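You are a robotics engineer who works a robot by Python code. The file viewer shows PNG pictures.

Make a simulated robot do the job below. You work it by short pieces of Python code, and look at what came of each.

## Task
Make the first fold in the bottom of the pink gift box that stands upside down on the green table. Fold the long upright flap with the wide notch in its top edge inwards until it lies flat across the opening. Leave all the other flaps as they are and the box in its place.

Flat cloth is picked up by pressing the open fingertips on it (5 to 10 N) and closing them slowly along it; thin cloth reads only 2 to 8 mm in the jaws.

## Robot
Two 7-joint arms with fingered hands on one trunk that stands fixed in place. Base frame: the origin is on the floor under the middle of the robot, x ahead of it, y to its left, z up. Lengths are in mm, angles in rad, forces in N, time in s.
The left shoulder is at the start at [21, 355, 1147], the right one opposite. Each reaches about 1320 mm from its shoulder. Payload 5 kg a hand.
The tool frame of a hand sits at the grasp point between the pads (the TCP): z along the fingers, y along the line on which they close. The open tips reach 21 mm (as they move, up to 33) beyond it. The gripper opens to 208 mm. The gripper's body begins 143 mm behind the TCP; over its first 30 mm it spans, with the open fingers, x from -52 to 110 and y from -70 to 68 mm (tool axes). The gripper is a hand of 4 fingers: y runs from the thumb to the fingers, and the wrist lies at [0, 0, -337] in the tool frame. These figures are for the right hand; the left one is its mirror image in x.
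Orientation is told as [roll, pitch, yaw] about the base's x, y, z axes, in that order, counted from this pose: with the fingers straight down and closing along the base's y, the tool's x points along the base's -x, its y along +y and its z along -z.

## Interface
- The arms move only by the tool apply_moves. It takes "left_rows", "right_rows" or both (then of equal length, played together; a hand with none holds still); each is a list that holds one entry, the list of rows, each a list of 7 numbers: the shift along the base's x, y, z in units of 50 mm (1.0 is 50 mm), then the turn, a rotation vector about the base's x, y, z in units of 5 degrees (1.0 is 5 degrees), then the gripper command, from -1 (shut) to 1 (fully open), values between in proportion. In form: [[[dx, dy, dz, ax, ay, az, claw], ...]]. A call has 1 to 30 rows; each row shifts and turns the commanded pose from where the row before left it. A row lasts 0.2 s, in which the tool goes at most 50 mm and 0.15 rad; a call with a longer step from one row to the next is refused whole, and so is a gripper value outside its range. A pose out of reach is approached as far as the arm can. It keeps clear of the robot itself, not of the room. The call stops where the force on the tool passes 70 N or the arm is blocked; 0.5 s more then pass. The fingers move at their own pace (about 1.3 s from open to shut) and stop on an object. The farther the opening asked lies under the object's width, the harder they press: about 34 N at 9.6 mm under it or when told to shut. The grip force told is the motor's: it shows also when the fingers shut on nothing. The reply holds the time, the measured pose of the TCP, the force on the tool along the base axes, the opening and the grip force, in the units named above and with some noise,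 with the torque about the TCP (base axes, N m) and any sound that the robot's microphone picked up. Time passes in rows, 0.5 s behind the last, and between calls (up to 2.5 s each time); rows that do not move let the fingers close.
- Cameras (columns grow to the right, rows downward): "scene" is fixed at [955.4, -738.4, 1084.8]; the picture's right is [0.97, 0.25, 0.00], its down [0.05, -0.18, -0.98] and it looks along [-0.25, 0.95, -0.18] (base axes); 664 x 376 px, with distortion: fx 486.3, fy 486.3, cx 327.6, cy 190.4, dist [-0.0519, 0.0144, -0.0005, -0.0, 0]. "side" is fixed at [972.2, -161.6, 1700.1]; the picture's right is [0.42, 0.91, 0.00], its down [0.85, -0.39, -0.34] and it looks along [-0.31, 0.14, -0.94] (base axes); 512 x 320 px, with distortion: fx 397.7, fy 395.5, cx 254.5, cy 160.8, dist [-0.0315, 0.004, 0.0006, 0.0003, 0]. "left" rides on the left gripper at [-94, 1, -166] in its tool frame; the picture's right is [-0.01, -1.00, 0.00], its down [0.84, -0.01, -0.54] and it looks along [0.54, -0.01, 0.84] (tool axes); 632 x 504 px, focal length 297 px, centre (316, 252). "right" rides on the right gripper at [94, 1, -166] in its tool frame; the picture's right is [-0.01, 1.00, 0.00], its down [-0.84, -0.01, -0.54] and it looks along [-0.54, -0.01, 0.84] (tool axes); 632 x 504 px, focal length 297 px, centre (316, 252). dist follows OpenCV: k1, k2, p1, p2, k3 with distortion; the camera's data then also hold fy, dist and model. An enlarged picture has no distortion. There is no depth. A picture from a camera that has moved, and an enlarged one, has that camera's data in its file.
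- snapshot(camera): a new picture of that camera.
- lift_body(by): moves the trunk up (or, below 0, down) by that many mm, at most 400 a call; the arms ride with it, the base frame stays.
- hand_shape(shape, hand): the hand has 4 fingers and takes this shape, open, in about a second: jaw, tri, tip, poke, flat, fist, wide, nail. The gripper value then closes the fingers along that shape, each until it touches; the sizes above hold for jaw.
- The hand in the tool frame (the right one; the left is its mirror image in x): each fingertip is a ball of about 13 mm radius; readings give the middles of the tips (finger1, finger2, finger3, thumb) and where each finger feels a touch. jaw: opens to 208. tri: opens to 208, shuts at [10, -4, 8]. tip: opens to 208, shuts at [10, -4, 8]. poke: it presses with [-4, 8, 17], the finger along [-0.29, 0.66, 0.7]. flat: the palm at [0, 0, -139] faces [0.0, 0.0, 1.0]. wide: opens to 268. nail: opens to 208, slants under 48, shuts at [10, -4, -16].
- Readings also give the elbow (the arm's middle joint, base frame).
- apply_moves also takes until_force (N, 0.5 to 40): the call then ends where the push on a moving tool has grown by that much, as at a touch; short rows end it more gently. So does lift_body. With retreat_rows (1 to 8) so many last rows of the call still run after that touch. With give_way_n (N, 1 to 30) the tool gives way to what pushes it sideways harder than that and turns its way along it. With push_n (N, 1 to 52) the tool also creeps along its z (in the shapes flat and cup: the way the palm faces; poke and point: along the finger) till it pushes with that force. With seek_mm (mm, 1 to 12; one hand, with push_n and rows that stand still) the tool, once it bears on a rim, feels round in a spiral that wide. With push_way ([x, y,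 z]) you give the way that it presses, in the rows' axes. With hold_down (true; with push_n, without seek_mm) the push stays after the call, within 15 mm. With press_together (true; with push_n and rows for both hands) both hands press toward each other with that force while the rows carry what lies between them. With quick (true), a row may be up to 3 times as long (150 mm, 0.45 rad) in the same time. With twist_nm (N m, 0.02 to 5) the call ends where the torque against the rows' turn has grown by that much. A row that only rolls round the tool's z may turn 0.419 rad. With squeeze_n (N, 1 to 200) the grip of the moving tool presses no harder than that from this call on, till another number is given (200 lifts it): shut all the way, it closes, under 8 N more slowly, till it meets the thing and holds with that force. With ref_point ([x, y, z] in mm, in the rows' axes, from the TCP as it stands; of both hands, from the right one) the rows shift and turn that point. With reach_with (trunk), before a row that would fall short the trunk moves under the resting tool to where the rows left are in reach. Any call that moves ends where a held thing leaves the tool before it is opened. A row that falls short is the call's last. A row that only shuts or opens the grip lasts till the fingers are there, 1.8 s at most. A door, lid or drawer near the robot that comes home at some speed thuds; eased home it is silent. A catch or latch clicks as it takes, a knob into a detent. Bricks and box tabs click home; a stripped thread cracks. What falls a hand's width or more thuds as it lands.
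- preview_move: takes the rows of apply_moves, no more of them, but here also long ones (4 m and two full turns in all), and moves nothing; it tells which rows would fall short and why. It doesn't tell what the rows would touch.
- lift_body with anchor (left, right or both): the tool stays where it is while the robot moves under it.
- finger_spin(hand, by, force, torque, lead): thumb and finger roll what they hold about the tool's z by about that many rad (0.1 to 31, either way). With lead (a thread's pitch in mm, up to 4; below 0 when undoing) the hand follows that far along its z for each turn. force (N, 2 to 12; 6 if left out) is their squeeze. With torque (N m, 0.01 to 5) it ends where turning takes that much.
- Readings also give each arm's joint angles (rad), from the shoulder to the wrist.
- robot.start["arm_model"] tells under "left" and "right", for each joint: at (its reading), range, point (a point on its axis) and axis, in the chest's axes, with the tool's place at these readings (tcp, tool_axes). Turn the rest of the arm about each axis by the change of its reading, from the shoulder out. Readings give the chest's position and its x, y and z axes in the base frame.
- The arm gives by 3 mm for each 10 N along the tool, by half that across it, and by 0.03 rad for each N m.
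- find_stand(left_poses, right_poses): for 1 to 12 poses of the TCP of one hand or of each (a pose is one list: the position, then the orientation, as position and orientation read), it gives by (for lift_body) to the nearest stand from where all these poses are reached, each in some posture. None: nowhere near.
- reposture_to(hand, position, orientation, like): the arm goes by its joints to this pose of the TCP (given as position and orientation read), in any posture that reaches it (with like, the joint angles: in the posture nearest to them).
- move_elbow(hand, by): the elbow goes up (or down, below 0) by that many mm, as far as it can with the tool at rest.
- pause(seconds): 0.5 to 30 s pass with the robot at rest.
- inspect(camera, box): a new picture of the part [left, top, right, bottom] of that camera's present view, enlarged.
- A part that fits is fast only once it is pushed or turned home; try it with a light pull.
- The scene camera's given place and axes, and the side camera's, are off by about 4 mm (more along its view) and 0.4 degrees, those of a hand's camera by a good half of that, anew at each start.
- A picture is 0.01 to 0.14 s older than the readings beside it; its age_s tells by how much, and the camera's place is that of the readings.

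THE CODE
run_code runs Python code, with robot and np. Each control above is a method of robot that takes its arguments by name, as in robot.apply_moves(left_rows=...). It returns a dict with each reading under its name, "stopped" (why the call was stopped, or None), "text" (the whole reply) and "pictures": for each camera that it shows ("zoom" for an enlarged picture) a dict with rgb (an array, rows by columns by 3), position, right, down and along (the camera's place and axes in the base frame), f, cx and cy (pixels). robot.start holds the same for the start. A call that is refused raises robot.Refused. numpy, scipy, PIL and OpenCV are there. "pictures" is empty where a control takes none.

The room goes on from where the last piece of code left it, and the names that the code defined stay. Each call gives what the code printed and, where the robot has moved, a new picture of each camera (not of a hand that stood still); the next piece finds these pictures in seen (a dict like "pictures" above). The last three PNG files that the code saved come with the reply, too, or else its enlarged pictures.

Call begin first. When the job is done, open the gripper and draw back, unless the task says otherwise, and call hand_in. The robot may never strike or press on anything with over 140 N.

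Request:
begin()

```text
The code runs in /workdir/runs/start0.
clock: 0.0
left_position: [603.0, 304.5, 975.7]
left_orientation: [0.0, -0.001, -0.001]
left_contact_force: [-0.1, 0.1, 0.5]
left_ft_torque: [0.03, -0.01, -0.01]
left_finger_gap: 207.7
left_finger_force: 0.1
left_shape: jaw
left_fingertips: [[-29.6, 116.8, 7.6], [29.2, 117.4, 8.4], [28.7, -117.2, 8.3], [-28.9, -117.2, 8.5]]
left_joint angles: [1.454, 0.773, -1.066, 1.963, -1.487, 1.991, -0.384]
left_elbow: [408.4, 689.3, 1117.5]
right_position: [695.2, -296.8, 980.1]
right_orientation: [0.0, 0.0, -0.002]
right_contact_force: [-0.1, -0.1, 0.5]
right_ft_torque: [0.02, -0.03, -0.03]
right_finger_gap: 207.8
right_finger_force: 0.0
right_shape: jaw
right_fingertips: [[29.4, 116.8, 8.8], [-28.9, 115.8, 8.9], [-29.1, -115.5, 9.1], [29.9, -117.1, 7.4]]
right_joint angles: [1.485, 0.67, -1.103, 1.716, 1.559, -1.988, -0.543]
right_elbow: [442.1, -644.3, 1126.6]
trunk travel left (down, up): [-525.0, 96.0]
chest position: [0.2, 0.2, 1146.4]
chest axes: [[1.0, 0.0, -0.0028], [0.0, 1.0, 0.0], [0.0028, 0.0, 1.0]]
at 0 s; pictures: scene, right, left, side
```

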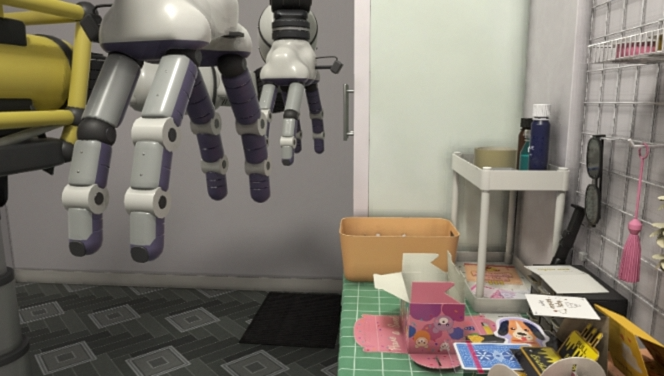

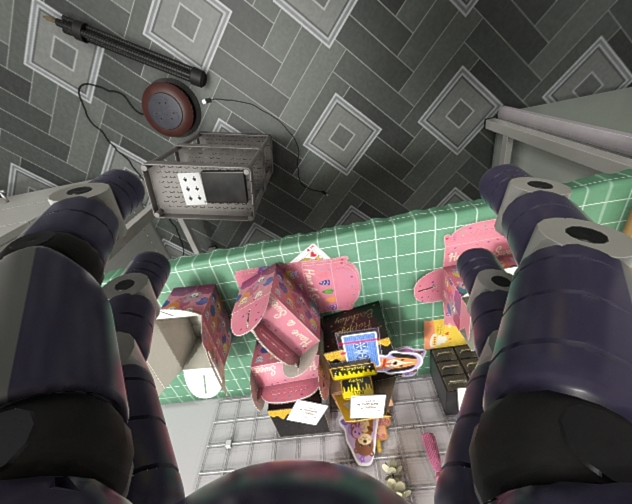

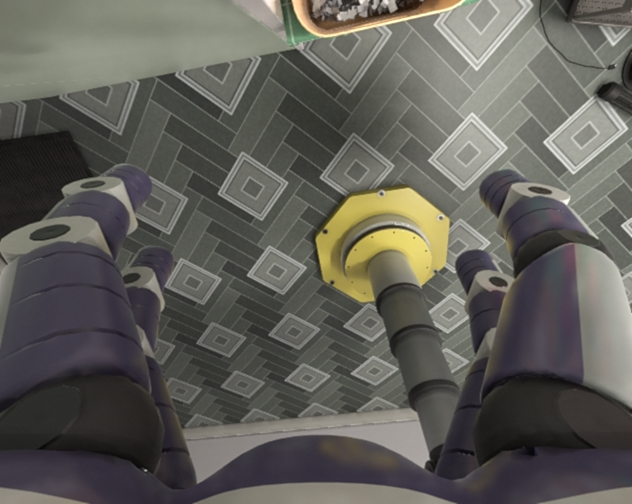

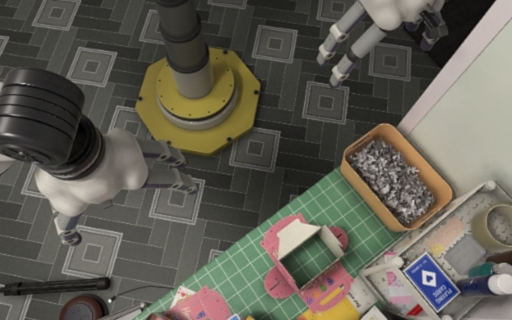

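```python
a=robot.inspect(camera="scene", box=[340,230,500,376])
b=robot.inspect(camera="side", box=[250,195,370,320])
print(a['text']); 
for p in (a,b):
    z=p['pictures']['zoom']; print({k:(v if k!='rgb' else v.shape) for k,v in z.items()})
print(robot.start.keys())
print(robot.start['arm_model'])
```

```text
2.54 times; it has an f, cx and cy of its own
{'position': array([ 955.4, -738.4, 1084.8]), 'right': array([0.9676, 0.2526, 0.    ]), 'down': array([ 0.0462, -0.1771, -0.9831]), 'along': array([-0.2483,  0.9512, -0.1831]), 'f': 1232.8, 'cx': 94.6, 'cy': -100.6, 'age_s': 0.097, 'rgb': (377, 664, 3)}
{'position': array([ 972.2, -161.6, 1700.1]), 'right': array([0.4203, 0.9074, 0.    ]), 'down': array([ 0.8521, -0.3947, -0.3437]), 'along': array([-0.3119,  0.1445, -0.9391]), 'f': 1004.5, 'cx': 114.8, 'cy': -87.1, 'age_s': 0.115, 'rgb': (320, 512, 3)}
dict_keys(['stopped', 'text', 'clock', 'left_position', 'left_orientation', 'left_contact_force', 'left_ft_torque', 'left_finger_gap', 'left_finger_force', 'left_shape', 'left_fingertips', 'left_joint angles', 'left_elbow', 'right_position', 'right_orientation', 'right_contact_force', 'right_ft_torque', 'right_finger_gap', 'right_finger_force', 'right_shape', 'right_fingertips', 'right_joint angles', 'right_elbow', 'trunk travel left (down, up)', 'chest position', 'chest axes', 'pictures', 'arm_model'])
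{'left': {'at': [1.45316, 0.77266, -1.06675, 1.96384, -1.4872, 1.99107, -0.38362], 'range': [[-1.15192, 2.96706], [-0.40143, 2.56563], [-2.56563, 2.56563], [0.03491, 2.51327], [-2.86234, 2.86234], [-2.00713, 2.00713], [-3.00197, 3.00197]], 'point': [[20.0, 268.6, 0.0], [20.0, 355.3, 0.0], [128.8, 462.0, -12.8], [407.1, 687.7, -27.6], [492.3, 575.3, 36.8], [601.2, 304.5, 167.6], [601.4, 304.5, 112.6]], 'axis': [[0.0, -1.0, 0.0], [0.1173, 0.0, 0.9931], [-0.7111, -0.698, 0.084], [0.232, -0.3458, -0.9092], [-0.3407, 0.8466, -0.4089], [0.9273, 0.3743, 0.0025], [-0.0027, 0.0001, 1.0]], 'slides': [False, False, False, False, False, False, False], 'tcp': [602.1, 304.5, -169.5], 'tool_axes': [[-1.0, 0.0, -0.0027], [0.0, 1.0, -0.0001], [0.0027, -0.0001, -1.0]]}, 'right': {'at': [1.4851, 0.67003, -1.10322, 1.71618, 1.55945, -1.98845, -0.54262], 'range': [[-1.15192, 2.96706], [-0.40143, 2.56563], [-2.56563, 2.56563], [0.03491, 2.51327], [-2.86234, 2.86234], [-2.00713, 2.00713], [-3.00197, 3.00197]], 'point': [[20.0, -268.6, 0.0], [20.0, -355.3, 0.0], [139.4, -450.3, -10.3], [440.0, -645.8, -19.3], [542.9, -547.1, 41.7], [693.7, -296.9, 171.9], [693.9, -296.9, 116.9]], 'axis': [[0.0, -1.0, 0.0], [-0.0857, 0.0, -0.9963], [0.7809, -0.621, -0.0672], [-0.2024, -0.3533, 0.9133], [0.4716, 0.7822, 0.4071], [0.8559, -0.5171, 0.0021], [0.0026, 0.0003, -1.0]], 'slides': [False, False, False, False, False, False, False], 'tcp': [694.6, -296.8, -165.3], 'tool_axes': [[-1.0, 0.001, -0.0026], [0.001, 1.0, 0.0003], [0.0026, 0.0003, -1.0]]}}
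at 0 s; pictures: 002_zoom.png, 003_zoom.png
```

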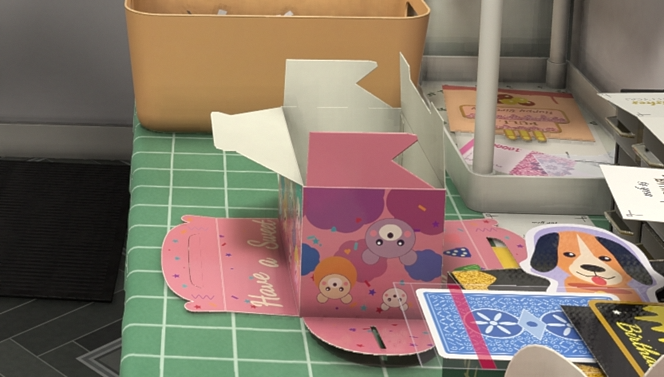

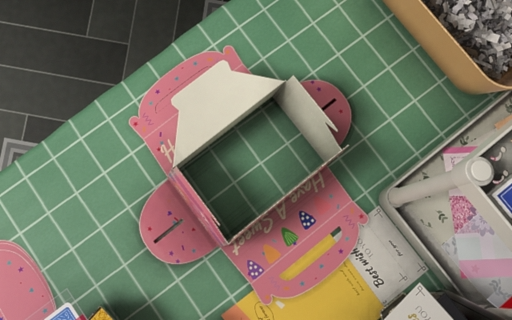

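```python
a=robot.inspect(camera="scene", box=[365,245,475,345])
b=robot.inspect(camera="side", box=[270,210,355,295])
c=robot.inspect(camera="scene", box=[390,245,475,320])
for p in (a,b,c):
    z=p['pictures']['zoom']; print({k:(v if k!='rgb' else v.shape) for k,v in z.items()})
ZA=a['pictures']['zoom'];ZB=b['pictures']['zoom'];ZC=c['pictures']['zoom']
from PIL import Image
for n,z in (('za',ZA),('zb',ZB),('zc',ZC)):
    im=Image.fromarray(z['rgb']); im.resize((im.width*2,im.height*2),Image.LANCZOS).save(n+'.png')
```

```text
{'position': array([ 955.4, -738.4, 1084.8]), 'right': array([0.9676, 0.2526, 0.    ]), 'down': array([ 0.0462, -0.1771, -0.9831]), 'along': array([-0.2483,  0.9512, -0.1831]), 'f': 1803.8, 'cx': -13.7, 'cy': -203.0, 'age_s': 0.097, 'rgb': (377, 664, 3)}
{'position': array([ 972.2, -161.6, 1700.1]), 'right': array([0.4203, 0.9074, 0.    ]), 'down': array([ 0.8521, -0.3947, -0.3437]), 'along': array([-0.3119,  0.1445, -0.9391]), 'f': 1478.3, 'cx': 39.4, 'cy': -184.2, 'age_s': 0.115, 'rgb': (320, 512, 3)}
{'position': array([ 955.4, -738.4, 1084.8]), 'right': array([0.9676, 0.2526, 0.    ]), 'down': array([ 0.0462, -0.1771, -0.9831]), 'along': array([-0.2483,  0.9512, -0.1831]), 'f': 2409.7, 'cx': -191.3, 'cy': -271.0, 'age_s': 0.097, 'rgb': (377, 664, 3)}
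at 0 s; pictures: za.png, zb.png, zc.png
```

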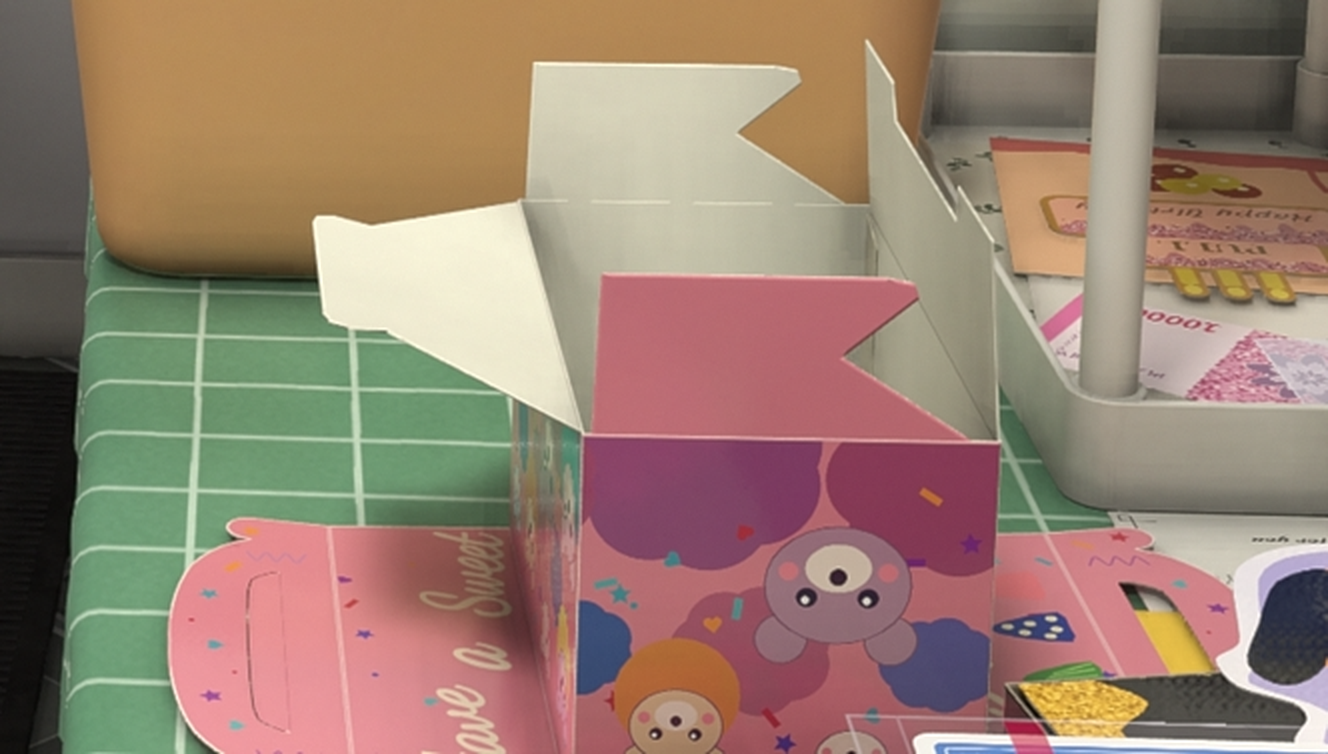

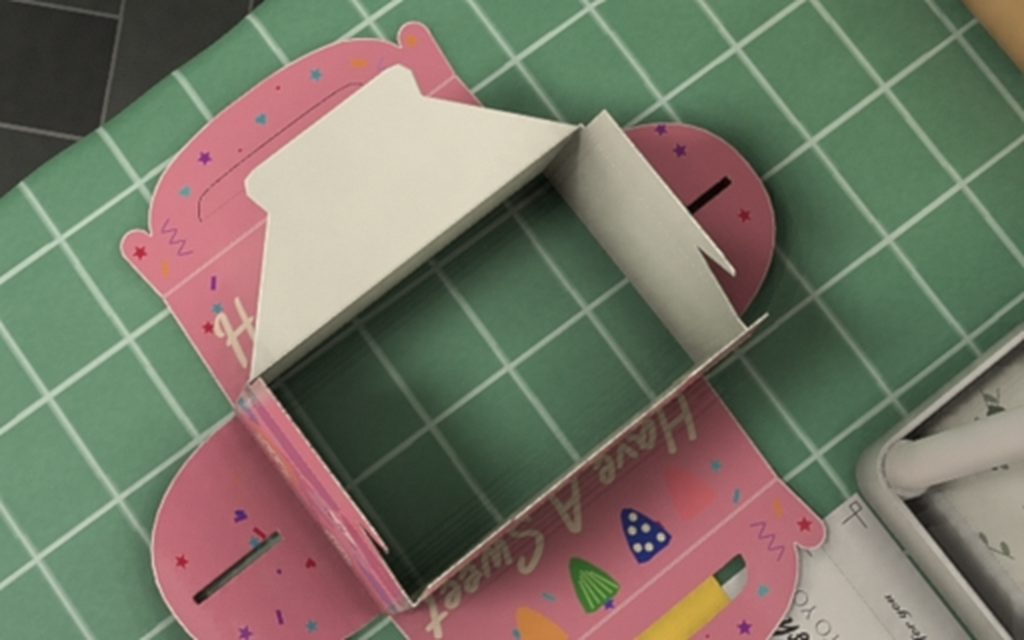

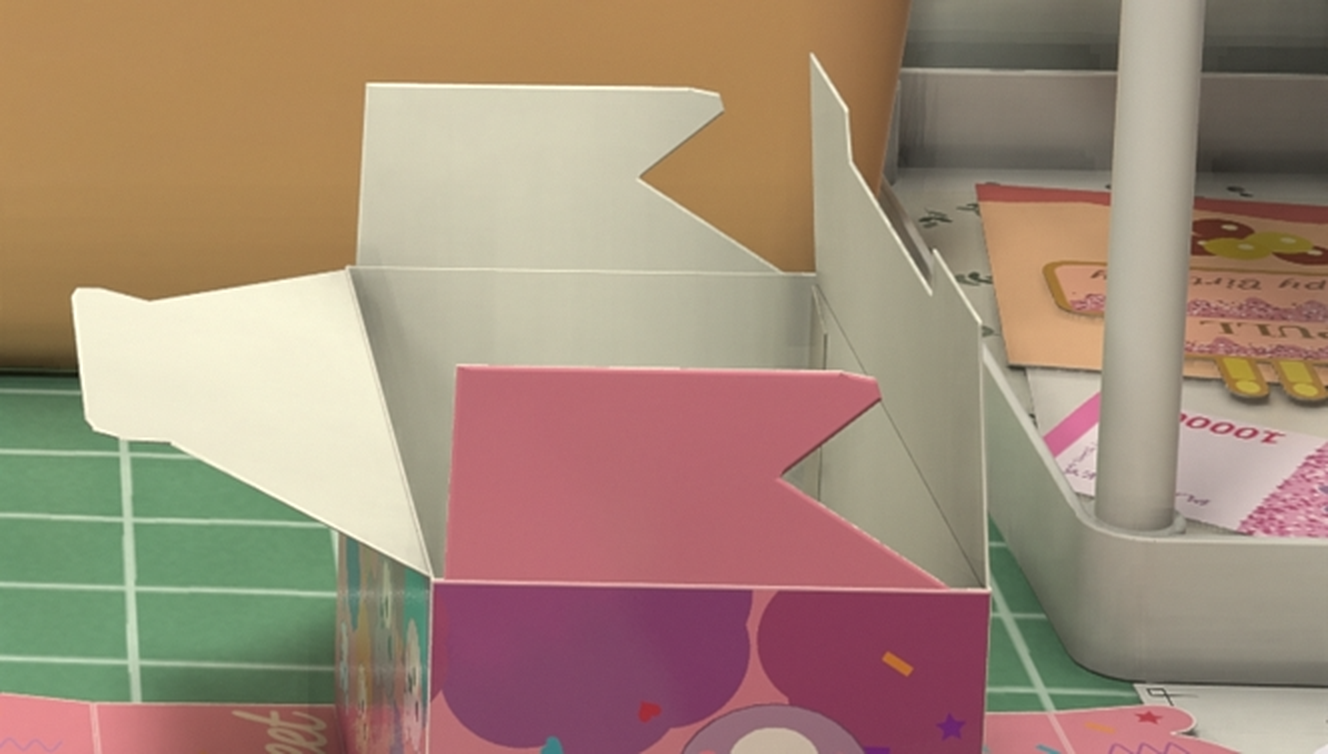

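```python
def ray(z,u,v,s=1):
    u=(u+0.5)/s-0.5; v=(v+0.5)/s-0.5
    d=np.array(z['along'])+(u-z['cx'])/z['f']*np.array(z['right'])+(v-z['cy'])/z['f']*np.array(z['down'])
    return np.array(z['position'],float), d/np.linalg.norm(d)
def tri(*rs):
    A=np.zeros((3,3));b=np.zeros(3)
    for o,d in rs:
        M=np.eye(3)-np.outer(d,d);A+=M;b+=M@o
    p=np.linalg.solve(A,b)
    return p,[round(float(np.linalg.norm(np.cross(p-o,d))),1) for o,d in rs]
def proj(z,p,s=1):
    q=np.array(p,float)-z['position']
    w=q@z['along']
    return np.array([(z['cx']+z['f']*(q@z['right'])/w+0.5)*s-0.5,(z['cy']+z['f']*(q@z['down'])/w+0.5)*s-0.5])
def onz(r,h):
    o,d=r; return o+d*(h-o[2])/d[2]
np.set_printoptions(precision=1,suppress=True)
pts={'rim near-left(-x,+y)':((349,267),(581,126)),
'rim -x,-y':((432,579),(250,380)),
'rim +x,-y':((989,590),(413,605)),
'rim +x,+y':((817,274),(749,329)),
'notchflap top +y':((812,53),(767,315)),
'side+y top -x':((368,84),(605,111)),
'side+y tip':((722,100),(735,273)),
'side+y notch':((638,179),(699,246)),
'side-y top -x':((458,366),(261,377)),
'side-y tip':((880,390),(388,552)),
'tongue +y':((75,290),(400,66)),
'tongue -y':((90,425),(246,185)),
}
P={}
for k,(a,b) in pts.items():
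    p,e=tri(ray(ZC,*a,2),ray(ZB,*b,2));P[k]=p;print(k,p,e)
```

```text
rim near-left(-x,+y) [881.   48.5 799.3] [2.4, 2.4]
rim -x,-y [906.4 -76.4 798.7] [2.5, 2.5]
rim +x,-y [983.7 -61.3 799.3] [2.2, 2.2]
rim +x,+y [956.9  65.3 799.4] [1.3, 1.3]
notchflap top +y [955.3  61.9 839.2] [2.2, 2.2]
side+y top -x [883.2  49.5 831.6] [2.5, 2.5]
side+y tip [940.9  61.8 829.8] [2.1, 2.1]
side+y notch [928.4  59.6 815.4] [2.8, 2.8]
side-y top -x [909.1 -76.3 831.2] [2.6, 2.6]
side-y tip [967.4 -64.6 829.1] [2.4, 2.4]
tongue +y [841.6   5.1 806.9] [3.1, 3.1]
tongue -y [854.  -53.5 807.6] [3.6, 3.6]
at 0 s; pictures: none, as the robot has not moved
```

```python
r=robot.hand_shape(shape="poke",hand="right");print(r['text'])
r=robot.hand_shape(shape="poke",hand="left");print(r['text'])
a=robot.inspect(camera="scene", box=[420,90,664,376]);ZD=a['pictures']['zoom']
b=robot.inspect(camera="side", box=[320,160,512,320]);ZE=b['pictures']['zoom']
for n,z in (('za',ZD),('zb',ZE)):
    im=Image.fromarray(z['rgb']); im.resize((im.width*2,im.height*2),Image.LANCZOS).save(n+'.png')
```

```text
clock: 1.6
left_position: [603.0, 304.5, 975.7]
left_orientation: [0.0, -0.001, -0.001]
left_contact_force: [-0.4, 1.0, 0.0]
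left_ft_torque: [0.01, 0.0, 0.04]
left_finger_gap: 207.7
left_finger_force: 0.1
left_shape: jaw
left_fingertips: [[-29.6, 116.8, 7.6], [29.2, 117.4, 8.4], [28.7, -117.2, 8.3], [-28.9, -117.2, 8.5]]
left_joint angles: [1.454, 0.773, -1.066, 1.963, -1.487, 1.991, -0.384]
left_elbow: [406.6, 688.5, 1119.6]
right_position: [695.2, -296.8, 980.3]
right_orientation: [0.0, 0.0, 0.0]
right_contact_force: [-0.1, -0.3, 0.4]
right_ft_torque: [0.01, -0.01, -0.02]
right_finger_gap: 0.1
right_finger_force: 0.0
right_shape: poke
right_fingertips: [[28.8, 14.2, -49.8], [-29.4, 14.7, -48.6], [-29.6, -14.3, -49.0], [1.5, 3.9, 9.2]]
right_joint angles: [1.485, 0.67, -1.103, 1.717, 1.559, -1.988, -0.543]
right_elbow: [442.1, -644.3, 1126.6]
trunk travel left (down, up): [-525.0, 96.0]
chest position: [0.2, 0.2, 1146.4]
chest axes: [[1.0, 0.0, -0.0028], [0.0, 1.0, 0.0], [0.0028, 0.0, 1.0]]
clock: 3.2
left_position: [603.1, 304.4, 975.9]
left_orientation: [0.0, -0.001, -0.001]
left_contact_force: [-0.5, -0.9, -0.2]
left_ft_torque: [0.0, 0.01, -0.03]
left_finger_gap: 0.0
left_finger_force: 0.2
left_shape: poke
left_fingertips: [[-29.3, 17.1, -51.6], [29.4, 14.9, -48.2], [29.3, -15.1, -46.9], [-2.3, 6.1, 9.8]]
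left_joint angles: [1.454, 0.771, -1.066, 1.963, -1.487, 1.991, -0.384]
left_elbow: [407.7, 686.9, 1119.5]
right_position: [695.2, -296.8, 980.1]
right_orientation: [0.0, 0.0, -0.002]
right_contact_force: [-0.4, -0.7, -0.5]
right_ft_torque: [-0.01, 0.02, 0.0]
right_finger_gap: 0.1
right_finger_force: 0.1
right_shape: poke
right_fingertips: [[29.1, 16.8, -52.1], [-29.3, 16.7, -53.4], [-29.3, -17.6, -53.1], [0.7, 0.3, 7.4]]
right_joint angles: [1.485, 0.67, -1.103, 1.716, 1.559, -1.988, -0.543]
right_elbow: [442.1, -644.3, 1126.6]
trunk travel left (down, up): [-525.0, 96.0]
chest position: [0.2, 0.2, 1146.4]
chest axes: [[1.0, 0.0, -0.0028], [0.0, 1.0, 0.0], [0.0028, 0.0, 1.0]]
at 3 s; pictures: scene, right, left, side, za.png, zb.png
```

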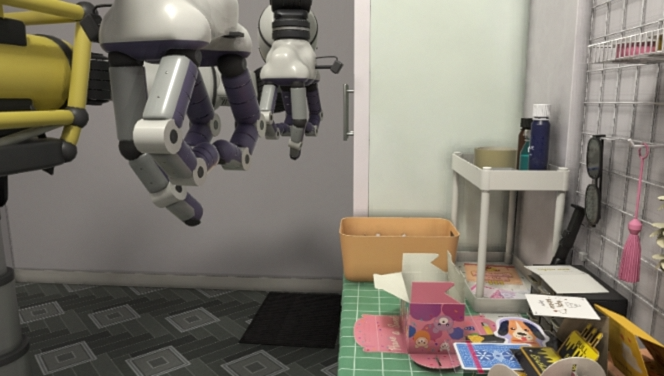

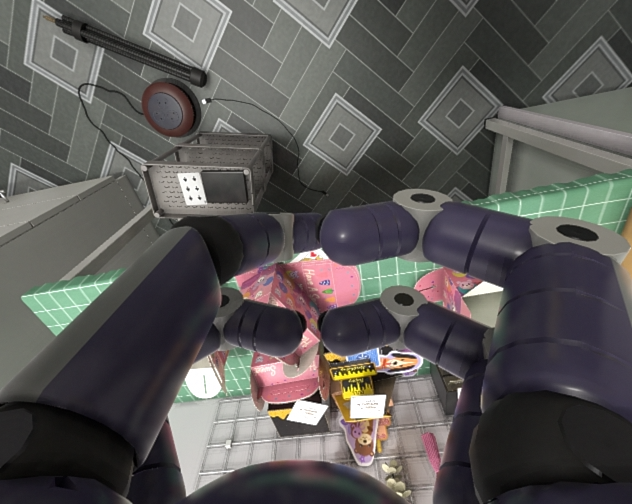

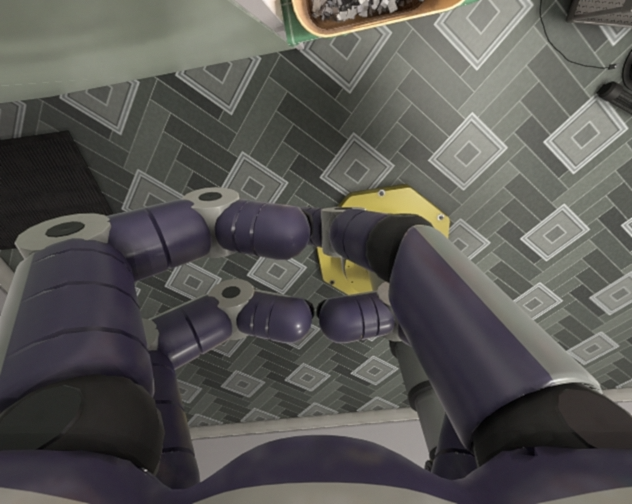

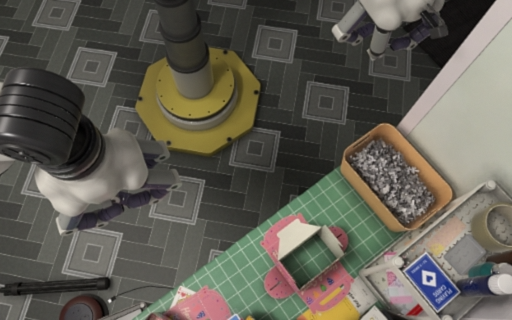

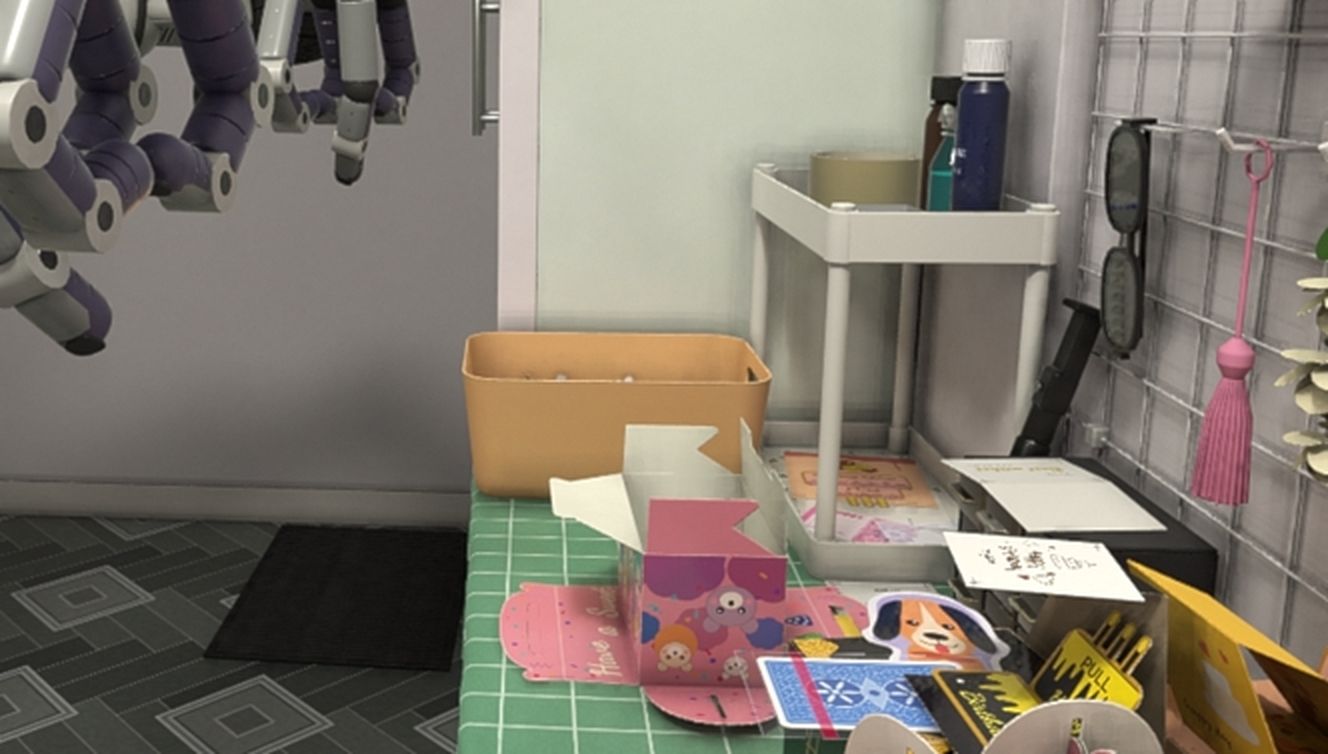

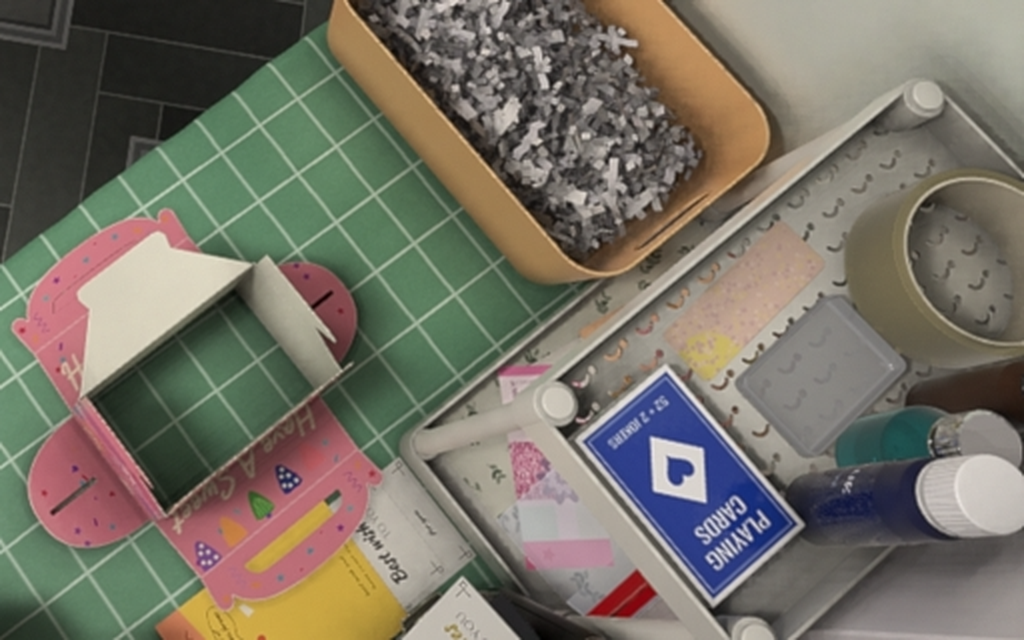

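```python
print('rack post top',tri(ray(ZD,843,205,2),ray(ZE,556,403,2)))
print('rack post far',tri(ray(ZD,766,166,2),ray(ZE,925,97,2)))
print('lid -x ear +y',tri(ray(ZA,232,524,2),ray(ZB,413,24,2)))
print('lid +x ear +y',tri(ray(ZA,1150,540,2),ray(ZB,822,535,2)))
print('lid -x star',tri(ray(ZA,211,695,2),ray(ZB,205,158,2)))
print('lid -x star2',tri(ray(ZA,209,593,2),ray(ZB,316,75,2)))
print('lid -x heart',tri(ray(ZA,215,645,2),ray(ZB,261,119,2)))
print('tab -y slot',tri(ray(ZD,721,719,2),ray(ZB,197,600,2)))
print('bin corner',tri(ray(ZD,765,378,2),ray(ZE,585,275,2)))
a=robot.inspect(camera="scene", box=[90,20,290,240]);ZF=a['pictures']['zoom']
b=robot.inspect(camera="side", box=[20,110,200,250]);ZG=b['pictures']['zoom']
c=robot.inspect(camera="scene", box=[345,290,485,376]);ZH=c['pictures']['zoom']
for n,z in (('za',ZF),('zb',ZG),('zc',ZH)):
    im=Image.fromarray(z['rgb']); im.resize((im.width*2,im.height*2),Image.LANCZOS).save(n+'.png')
```

```text
rack post top (array([1012.2,  101.9,  974.6]), [1.9, 1.9])
rack post far (array([964.2, 342.2, 973.8]), [1.5, 1.5])
lid -x ear +y (array([818.9,  31.7, 720.8]), [2.6, 2.6])
lid +x ear +y (array([1021.8,   74.5,  721.9]), [0.9, 0.9])
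lid -x star (array([830.1, -51.5, 721.5]), [2.7, 2.7])
lid -x star2 (array([820.7,  -5.8, 721.6]), [2.7, 2.7])
lid -x heart (array([826.4, -28.9, 721.3]), [2.5, 2.5])
tab -y slot (array([ 953.8, -114. ,  726.5]), [3.4, 3.4])
bin corner (array([969.1, 207.5, 826.9]), [0.5, 0.5])
at 3 s; pictures: za.png, zb.png, zc.png
```

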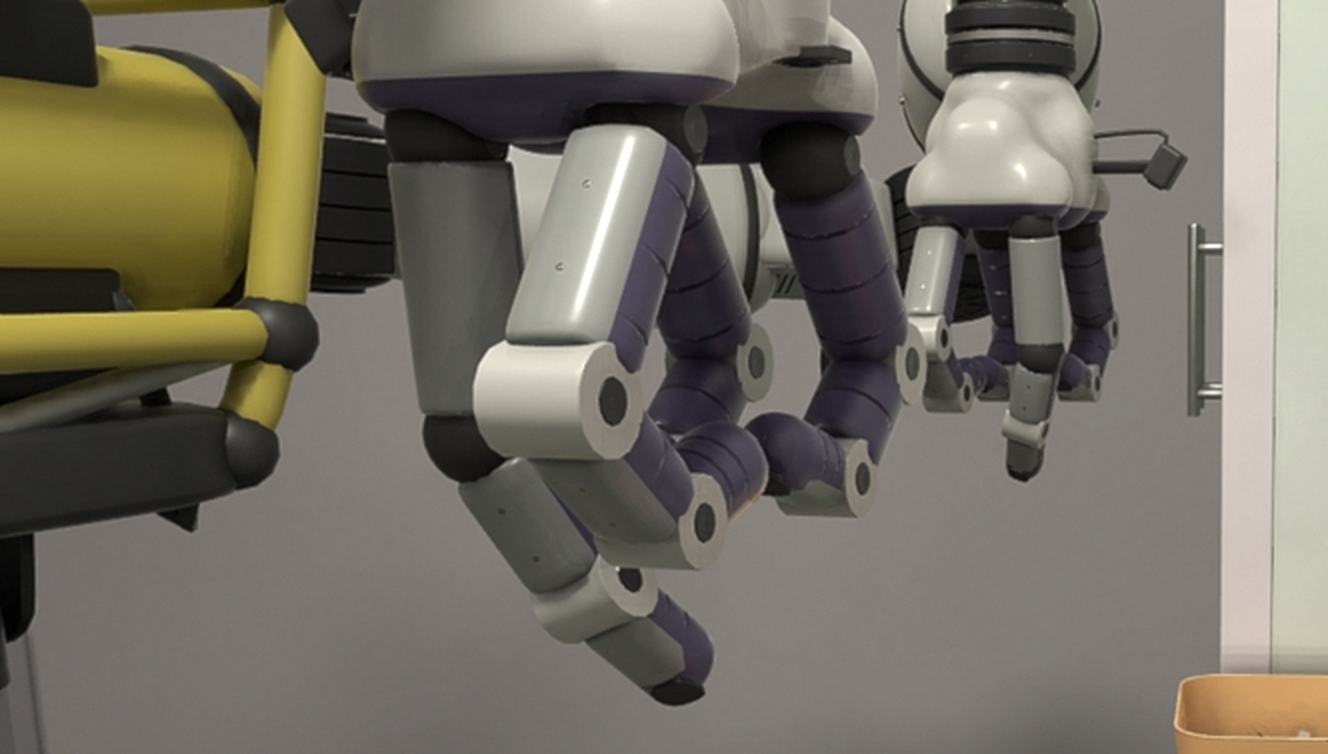

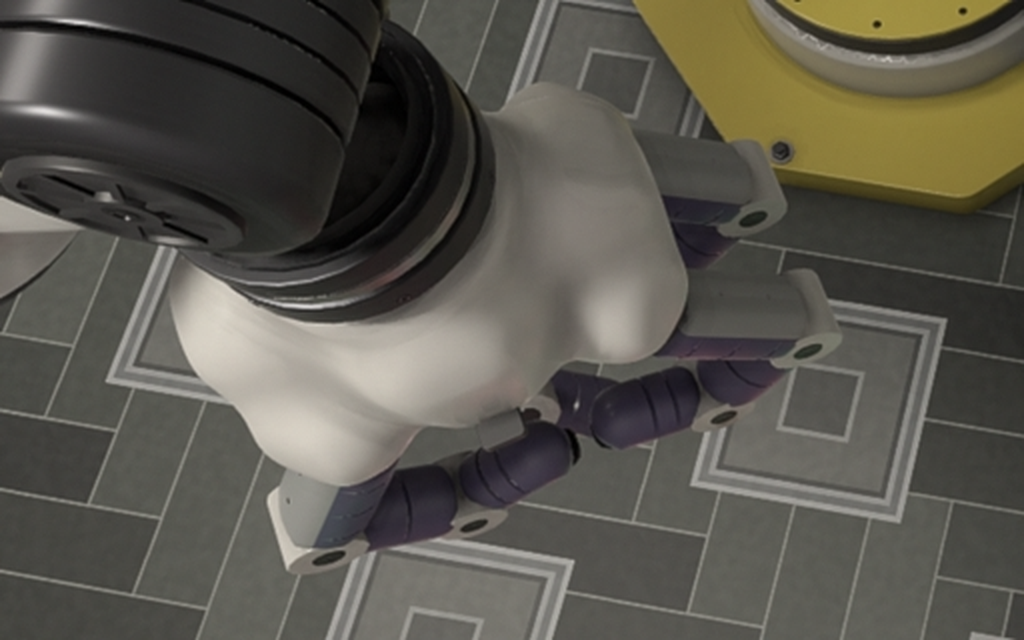

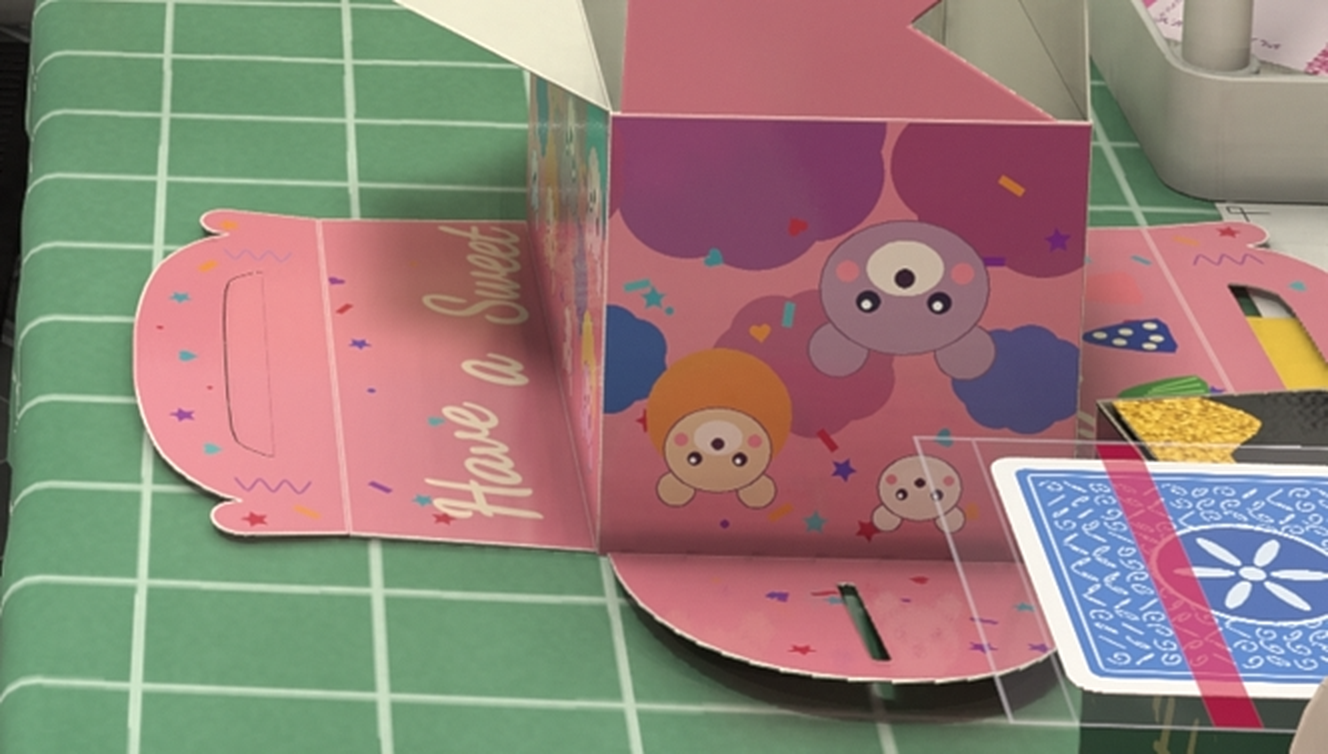

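```python
from scipy.spatial.transform import Rotation as Rot
R0=np.diag([-1.,1,-1])
def Rof(o): return Rot.from_euler('xyz',o).as_matrix()@R0
def rpy(R): return Rot.from_matrix(R@R0).as_euler('xyz')
def onx(r,x):
    o,d=r; return o+d*(x-o[0])/d[0]
tcp=np.array([695.2,-296.8,980.1])
for k,uv,x in (('f3 pip',(612,400),739),('f3 dip',(703,522),739),('f2 pip',(912,363),739),('f2 dip',(860,477),739),('f3 base',(695,132),735),('f2 base',(851,155),735)):
    print(k,R0.T@(onx(ray(ZF,*uv,2),x)-tcp))
for k,uv,uv2 in (('f2 pip',(912,363),(807,350)),('f2 dip',(860,477),(722,416)),('f3 pip',(612,400),(329,558)),('f3 dip',(703,522),(475,525)),('f1 pip',(757,360),(753,218)),('th dip',(630,580),(532,413))):
    p,e=tri(ray(ZF,*uv,2),ray(ZG,*uv2,2));print(k,R0.T@(p-tcp),e)
print('tip proj',proj(ZF,tcp+R0@np.array([0.7,0.3,7.4]),2),proj(ZF,tcp+R0@np.array([-4,8,17]),2))
A=P['rim +x,-y'];B=P['rim +x,+y'];M=(A+B)/2
ang=np.radians(11.7); h=np.array([-np.sin(ang),np.cos(ang),0]); n=np.array([np.cos(ang),np.sin(ang),0]); ez=np.array([0,0,1.])
def box(p): q=np.array(p)-M; return np.array([q@n,q@h,q[2]])
def W(a,b,c): return M+a*n+b*h+c*ez
for k in P: print(k,box(P[k]))
# flap outline from scene on the flap's plane
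def Rt(tilt,lean=0,yaw=101.7):
    return Rot.from_rotvec(n*np.radians(lean)).as_matrix()@Rot.from_rotvec(-h*np.radians(tilt)).as_matrix()@Rot.from_euler('z',yaw,degrees=True).as_matrix()@R0
print(Rt(15).round(2).tolist())
last=r
def rows_to(hand,p,R,grip=-1,step=40,astep=0.13,cur=None):
    if cur is None: cur=(np.array(last[hand+'_position']),Rof(last[hand+'_orientation']))
    d=np.array(p)-cur[0]; rv=Rot.from_matrix(R@cur[1].T).as_rotvec()
    k=int(max(1,np.ceil(np.linalg.norm(d)/step),np.ceil(np.linalg.norm(rv)/astep)))
    return [list(map(float,np.r_[d/k/50,np.degrees(rv)/k/5,grip]))]*k
for t in (12,15,18):
    print(t,robot.find_stand(right_poses=[list(map(float,np.r_[W(25,0,z),rpy(Rt(t))])) for z in (20,70)])['text'])
rows=rows_to('right',W(-20,-40,130),Rt(16))
print(len(rows),robot.preview_move(right_rows=[rows])['text'])
```

```text
f3 pip [-43.8 -98.9 -76.7]
f3 dip [-43.8 -59.7 -42.2]
f2 pip [-43.8  85.6 -76.4]
f2 dip [-43.8  39.9 -42.5]
f3 base [ -39.8  -47.1 -142. ]
f2 base [ -39.8   49.5 -143. ]
f2 pip [-45.1  90.5 -75.1] [3.3, 3.3]
f2 dip [-43.7  48.3 -40.4] [3.6, 3.6]
f3 pip [-45.3 -94.9 -74.9] [3.8, 3.8]
f3 dip [-43.9 -52.8 -39.8] [3.9, 3.9]
f1 pip [ 13.3  90.2 -75.2] [3.4, 3.4]
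th dip [ -2.7 -24.2 -17.3] [3.4, 3.4]
tip proj [678.6 648.6] [706.3 674. ]
rim near-left(-x,+y) [-78.   63.6   0. ]
rim -x,-y [-78.5 -63.9  -0.7]
rim +x,-y [  0.3 -64.7  -0.1]
rim +x,+y [-0.3 64.7  0.1]
notchflap top +y [-2.5 61.7 39.9]
side+y top -x [-75.7  64.1  32.3]
side+y tip [-16.7  64.5  30.5]
side+y notch [-29.4  64.9  16.1]
side-y top -x [-75.7 -64.3  31.9]
side-y tip [-16.3 -64.6  29.7]
tongue +y [-125.4   29.1    7.6]
tongue -y [-125.2  -30.8    8.3]
[[0.2, -0.95, 0.25], [-0.98, -0.2, 0.05], [0.0, -0.26, -0.97]]
12 by: None
15 by: None
18 by: None
14 every row is in reach
right fingertips at the last pose, as now bent (base frame): [[934.0, -75.0, 976.0], [922.0, -18.0, 976.0], [954.0, -12.0, 985.0], [960.0, -40.0, 922.0]]
at 3 s; pictures: scene, side
```

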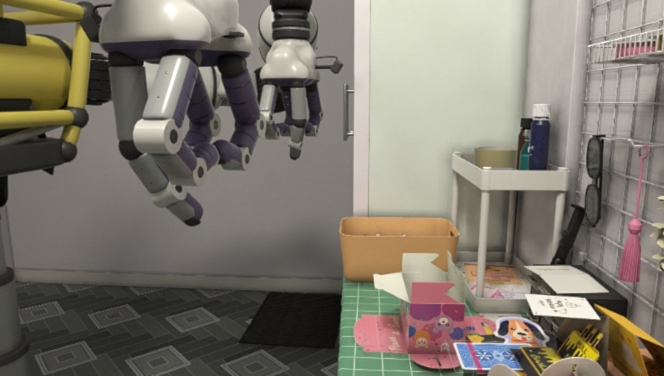

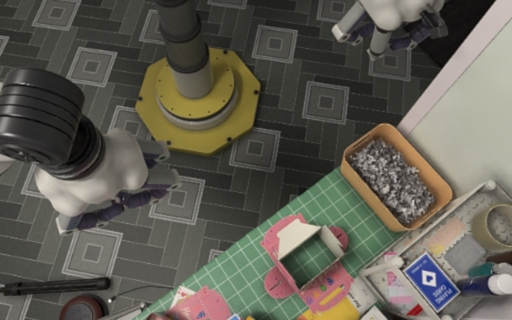

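```python
p0=W(-20,-40,130)
for t,l in ((16,0),(20,0),(20,6),(24,0),(24,6),(28,0)):
    R=Rt(t,l)
    rows=rows_to('right',p0,R,step=100,astep=0.4)+rows_to('right',W(22,-5,70),R,cur=(p0,R),step=30)+rows_to('right',W(22,-5,25),R,cur=(W(22,-5,70),R),step=30)
    wr=W(22,-5,25)-337*R[:,2]
    print(t,l,len(rows),np.linalg.norm(wr-[21,-355,1147]),robot.preview_move(right_rows=[rows])['text'])
```

```text
16 0 10 943.4111796769605 every row is in reach
right fingertips at the last pose, as now bent (base frame): [[968.0, -33.0, 870.0], [956.0, 24.0, 870.0], [988.0, 30.0, 880.0], [994.0, 2.0, 816.0]]
20 0 10 921.3586155366506 every row is in reach
right fingertips at the last pose, as now bent (base frame): [[965.0, -34.0, 868.0], [953.0, 23.0, 868.0], [984.0, 30.0, 880.0], [995.0, 2.0, 817.0]]
20 6 10 916.4894159819186 every row is in reach
right fingertips at the last pose, as now bent (base frame): [[966.0, -38.0, 865.0], [954.0, 18.0, 871.0], [985.0, 24.0, 882.0], [995.0, 3.0, 817.0]]
24 0 10 899.9580157202444 every row is in reach
right fingertips at the last pose, as now bent (base frame): [[962.0, -34.0, 866.0], [950.0, 22.0, 866.0], [980.0, 29.0, 879.0], [995.0, 2.0, 817.0]]
24 6 10 895.1114930652088 every row is in reach
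right fingertips at the last pose, as now bent (base frame): [[963.0, -38.0, 862.0], [951.0, 18.0, 868.0], [982.0, 23.0, 882.0], [995.0, 3.0, 817.0]]
28 0 10 879.3649652899999 every row is in reach
right fingertips at the last pose, as now bent (base frame): [[959.0, -35.0, 863.0], [947.0, 22.0, 863.0], [977.0, 28.0, 879.0], [996.0, 2.0, 817.0]]
at 3 s; pictures: scene, side
```

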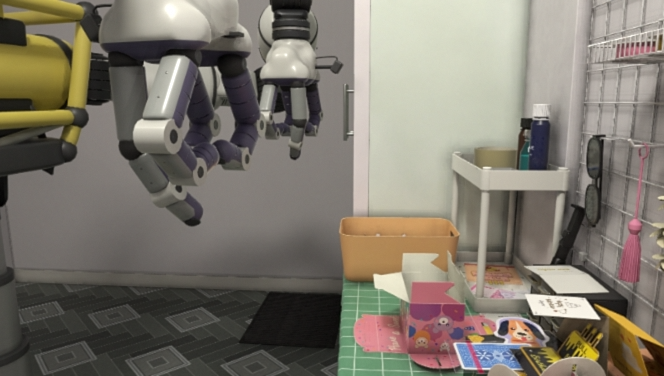

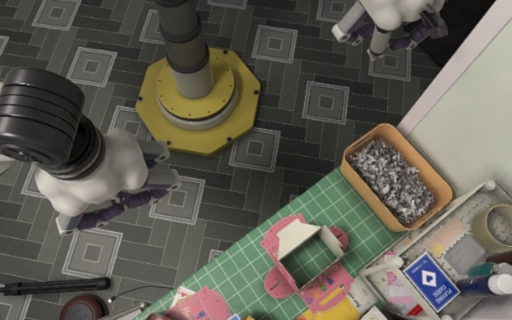

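```python
def show(r,hand='right'):
    print('stopped',r['stopped'],'| pos',r[hand+'_position'],'ori',r[hand+'_orientation'],'F',r[hand+'_contact_force'],'tips',r[hand+'_fingertips'])
    R=Rof(r[hand+'_orientation']);print(' tip in box frame',box(np.array(r[hand+'_position'])+R@np.array(r[hand+'_fingertips'][3])))
R=Rt(16)
p1=np.array([850,-150,980.])
rows=rows_to('right',p1,R)+rows_to('right',W(-30,-30,120),R,cur=(p1,R),step=25)
last=robot.apply_moves(right_rows=[rows]);print(last['text']);show(last)
```

```text
clock: 7.9
left_position: [603.0, 304.3, 975.8]
left_orientation: [0.0, -0.001, -0.001]
left_contact_force: [0.3, -0.1, 0.3]
left_ft_torque: [-0.01, -0.01, 0.0]
left_finger_gap: 0.0
left_finger_force: 0.1
left_shape: poke
left_fingertips: [[-29.1, 17.9, -52.7], [29.2, 16.8, -53.2], [29.0, -18.0, -53.2], [0.4, -0.4, 9.0]]
left_joint angles: [1.459, 0.77, -1.065, 1.96, -1.482, 1.997, -0.382]
left_elbow: [410.5, 687.5, 1114.5]
right_position: [946.2, -33.7, 919.4]
right_orientation: [-0.27, 0.004, 1.776]
right_contact_force: [-0.9, -0.5, -0.3]
right_ft_torque: [-0.06, -0.14, -0.03]
right_finger_gap: 0.1
right_finger_force: 0.0
right_shape: poke
right_fingertips: [[29.1, 16.8, -52.1], [-28.7, 17.9, -53.4], [-29.3, -17.6, -53.1], [0.7, 0.3, 7.4]]
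right_joint angles: [1.628, 0.127, -1.433, 0.997, 1.368, -1.51, -2.484]
right_elbow: [534.0, -383.2, 1176.5]
right joints allow a turn about the tool's z of: [5.585, -0.524]
trunk travel left (down, up): [-525.0, 96.0]
chest position: [-0.3, -0.0, 1142.7]
chest axes: [[1.0, -0.0001, -0.003], [0.0001, 1.0, 0.0002], [0.003, -0.0002, 1.0]]
stopped None | pos [946.2, -33.7, 919.4] ori [-0.27, 0.004, 1.776] F [-0.9, -0.5, -0.3] tips [[29.1, 16.8, -52.1], [-28.7, 17.9, -53.4], [-29.3, -17.6, -53.1], [0.7, 0.3, 7.4]]
 tip in box frame [-29.1 -30.8 112.9]
at 8 s; pictures: scene, right, side
```

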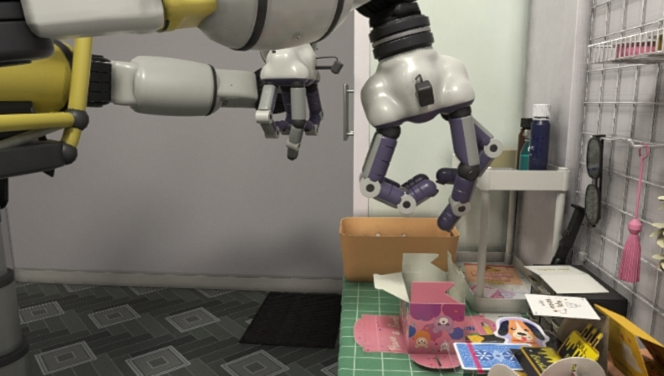

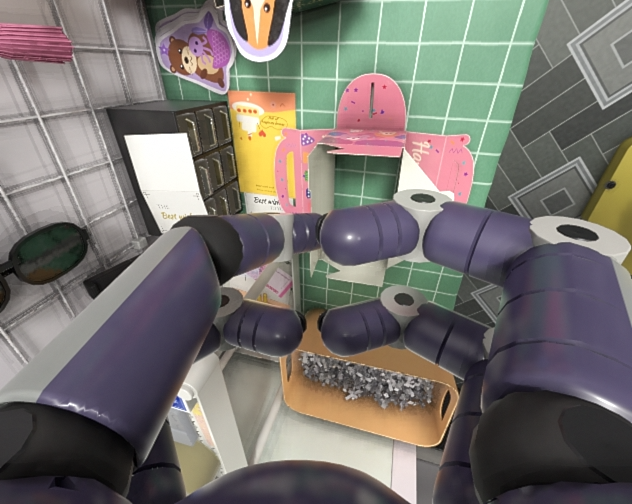

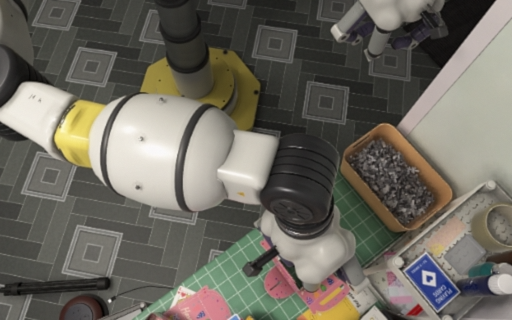

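```python
import cv2
def tipW(r,hand='right'):
    return np.array(r[hand+'_position'])+Rof(r[hand+'_orientation'])@np.array(r[hand+'_fingertips'][3])
def look(name,cam,bx,marks=(),circ=()):
    z=robot.inspect(camera=cam,box=bx)['pictures']['zoom']
    im=np.array(Image.fromarray(z['rgb']).resize((z['rgb'].shape[1]*2,z['rgb'].shape[0]*2),Image.LANCZOS))
    for p in marks:
        u=proj(z,p,2);cv2.drawMarker(im,(int(round(u[0])),int(round(u[1]))),(0,0,255),cv2.MARKER_CROSS,10,1)
    for p in circ:
        u=proj(z,p,2);rr=13*z['f']*2/((p-z['position'])@z['along']);cv2.circle(im,(int(round(u[0])),int(round(u[1]))),int(rr),(255,0,0),1)
    Image.fromarray(im).save(name+'.png');return z
Z1=look('za','scene',[350,160,510,310],marks=list(P.values()),circ=[tipW(last)])
Z2=look('zb','right',[270,100,450,300],marks=list(P.values()),circ=[tipW(last)])
```

```text
at 8 s; pictures: za.png, zb.png
```

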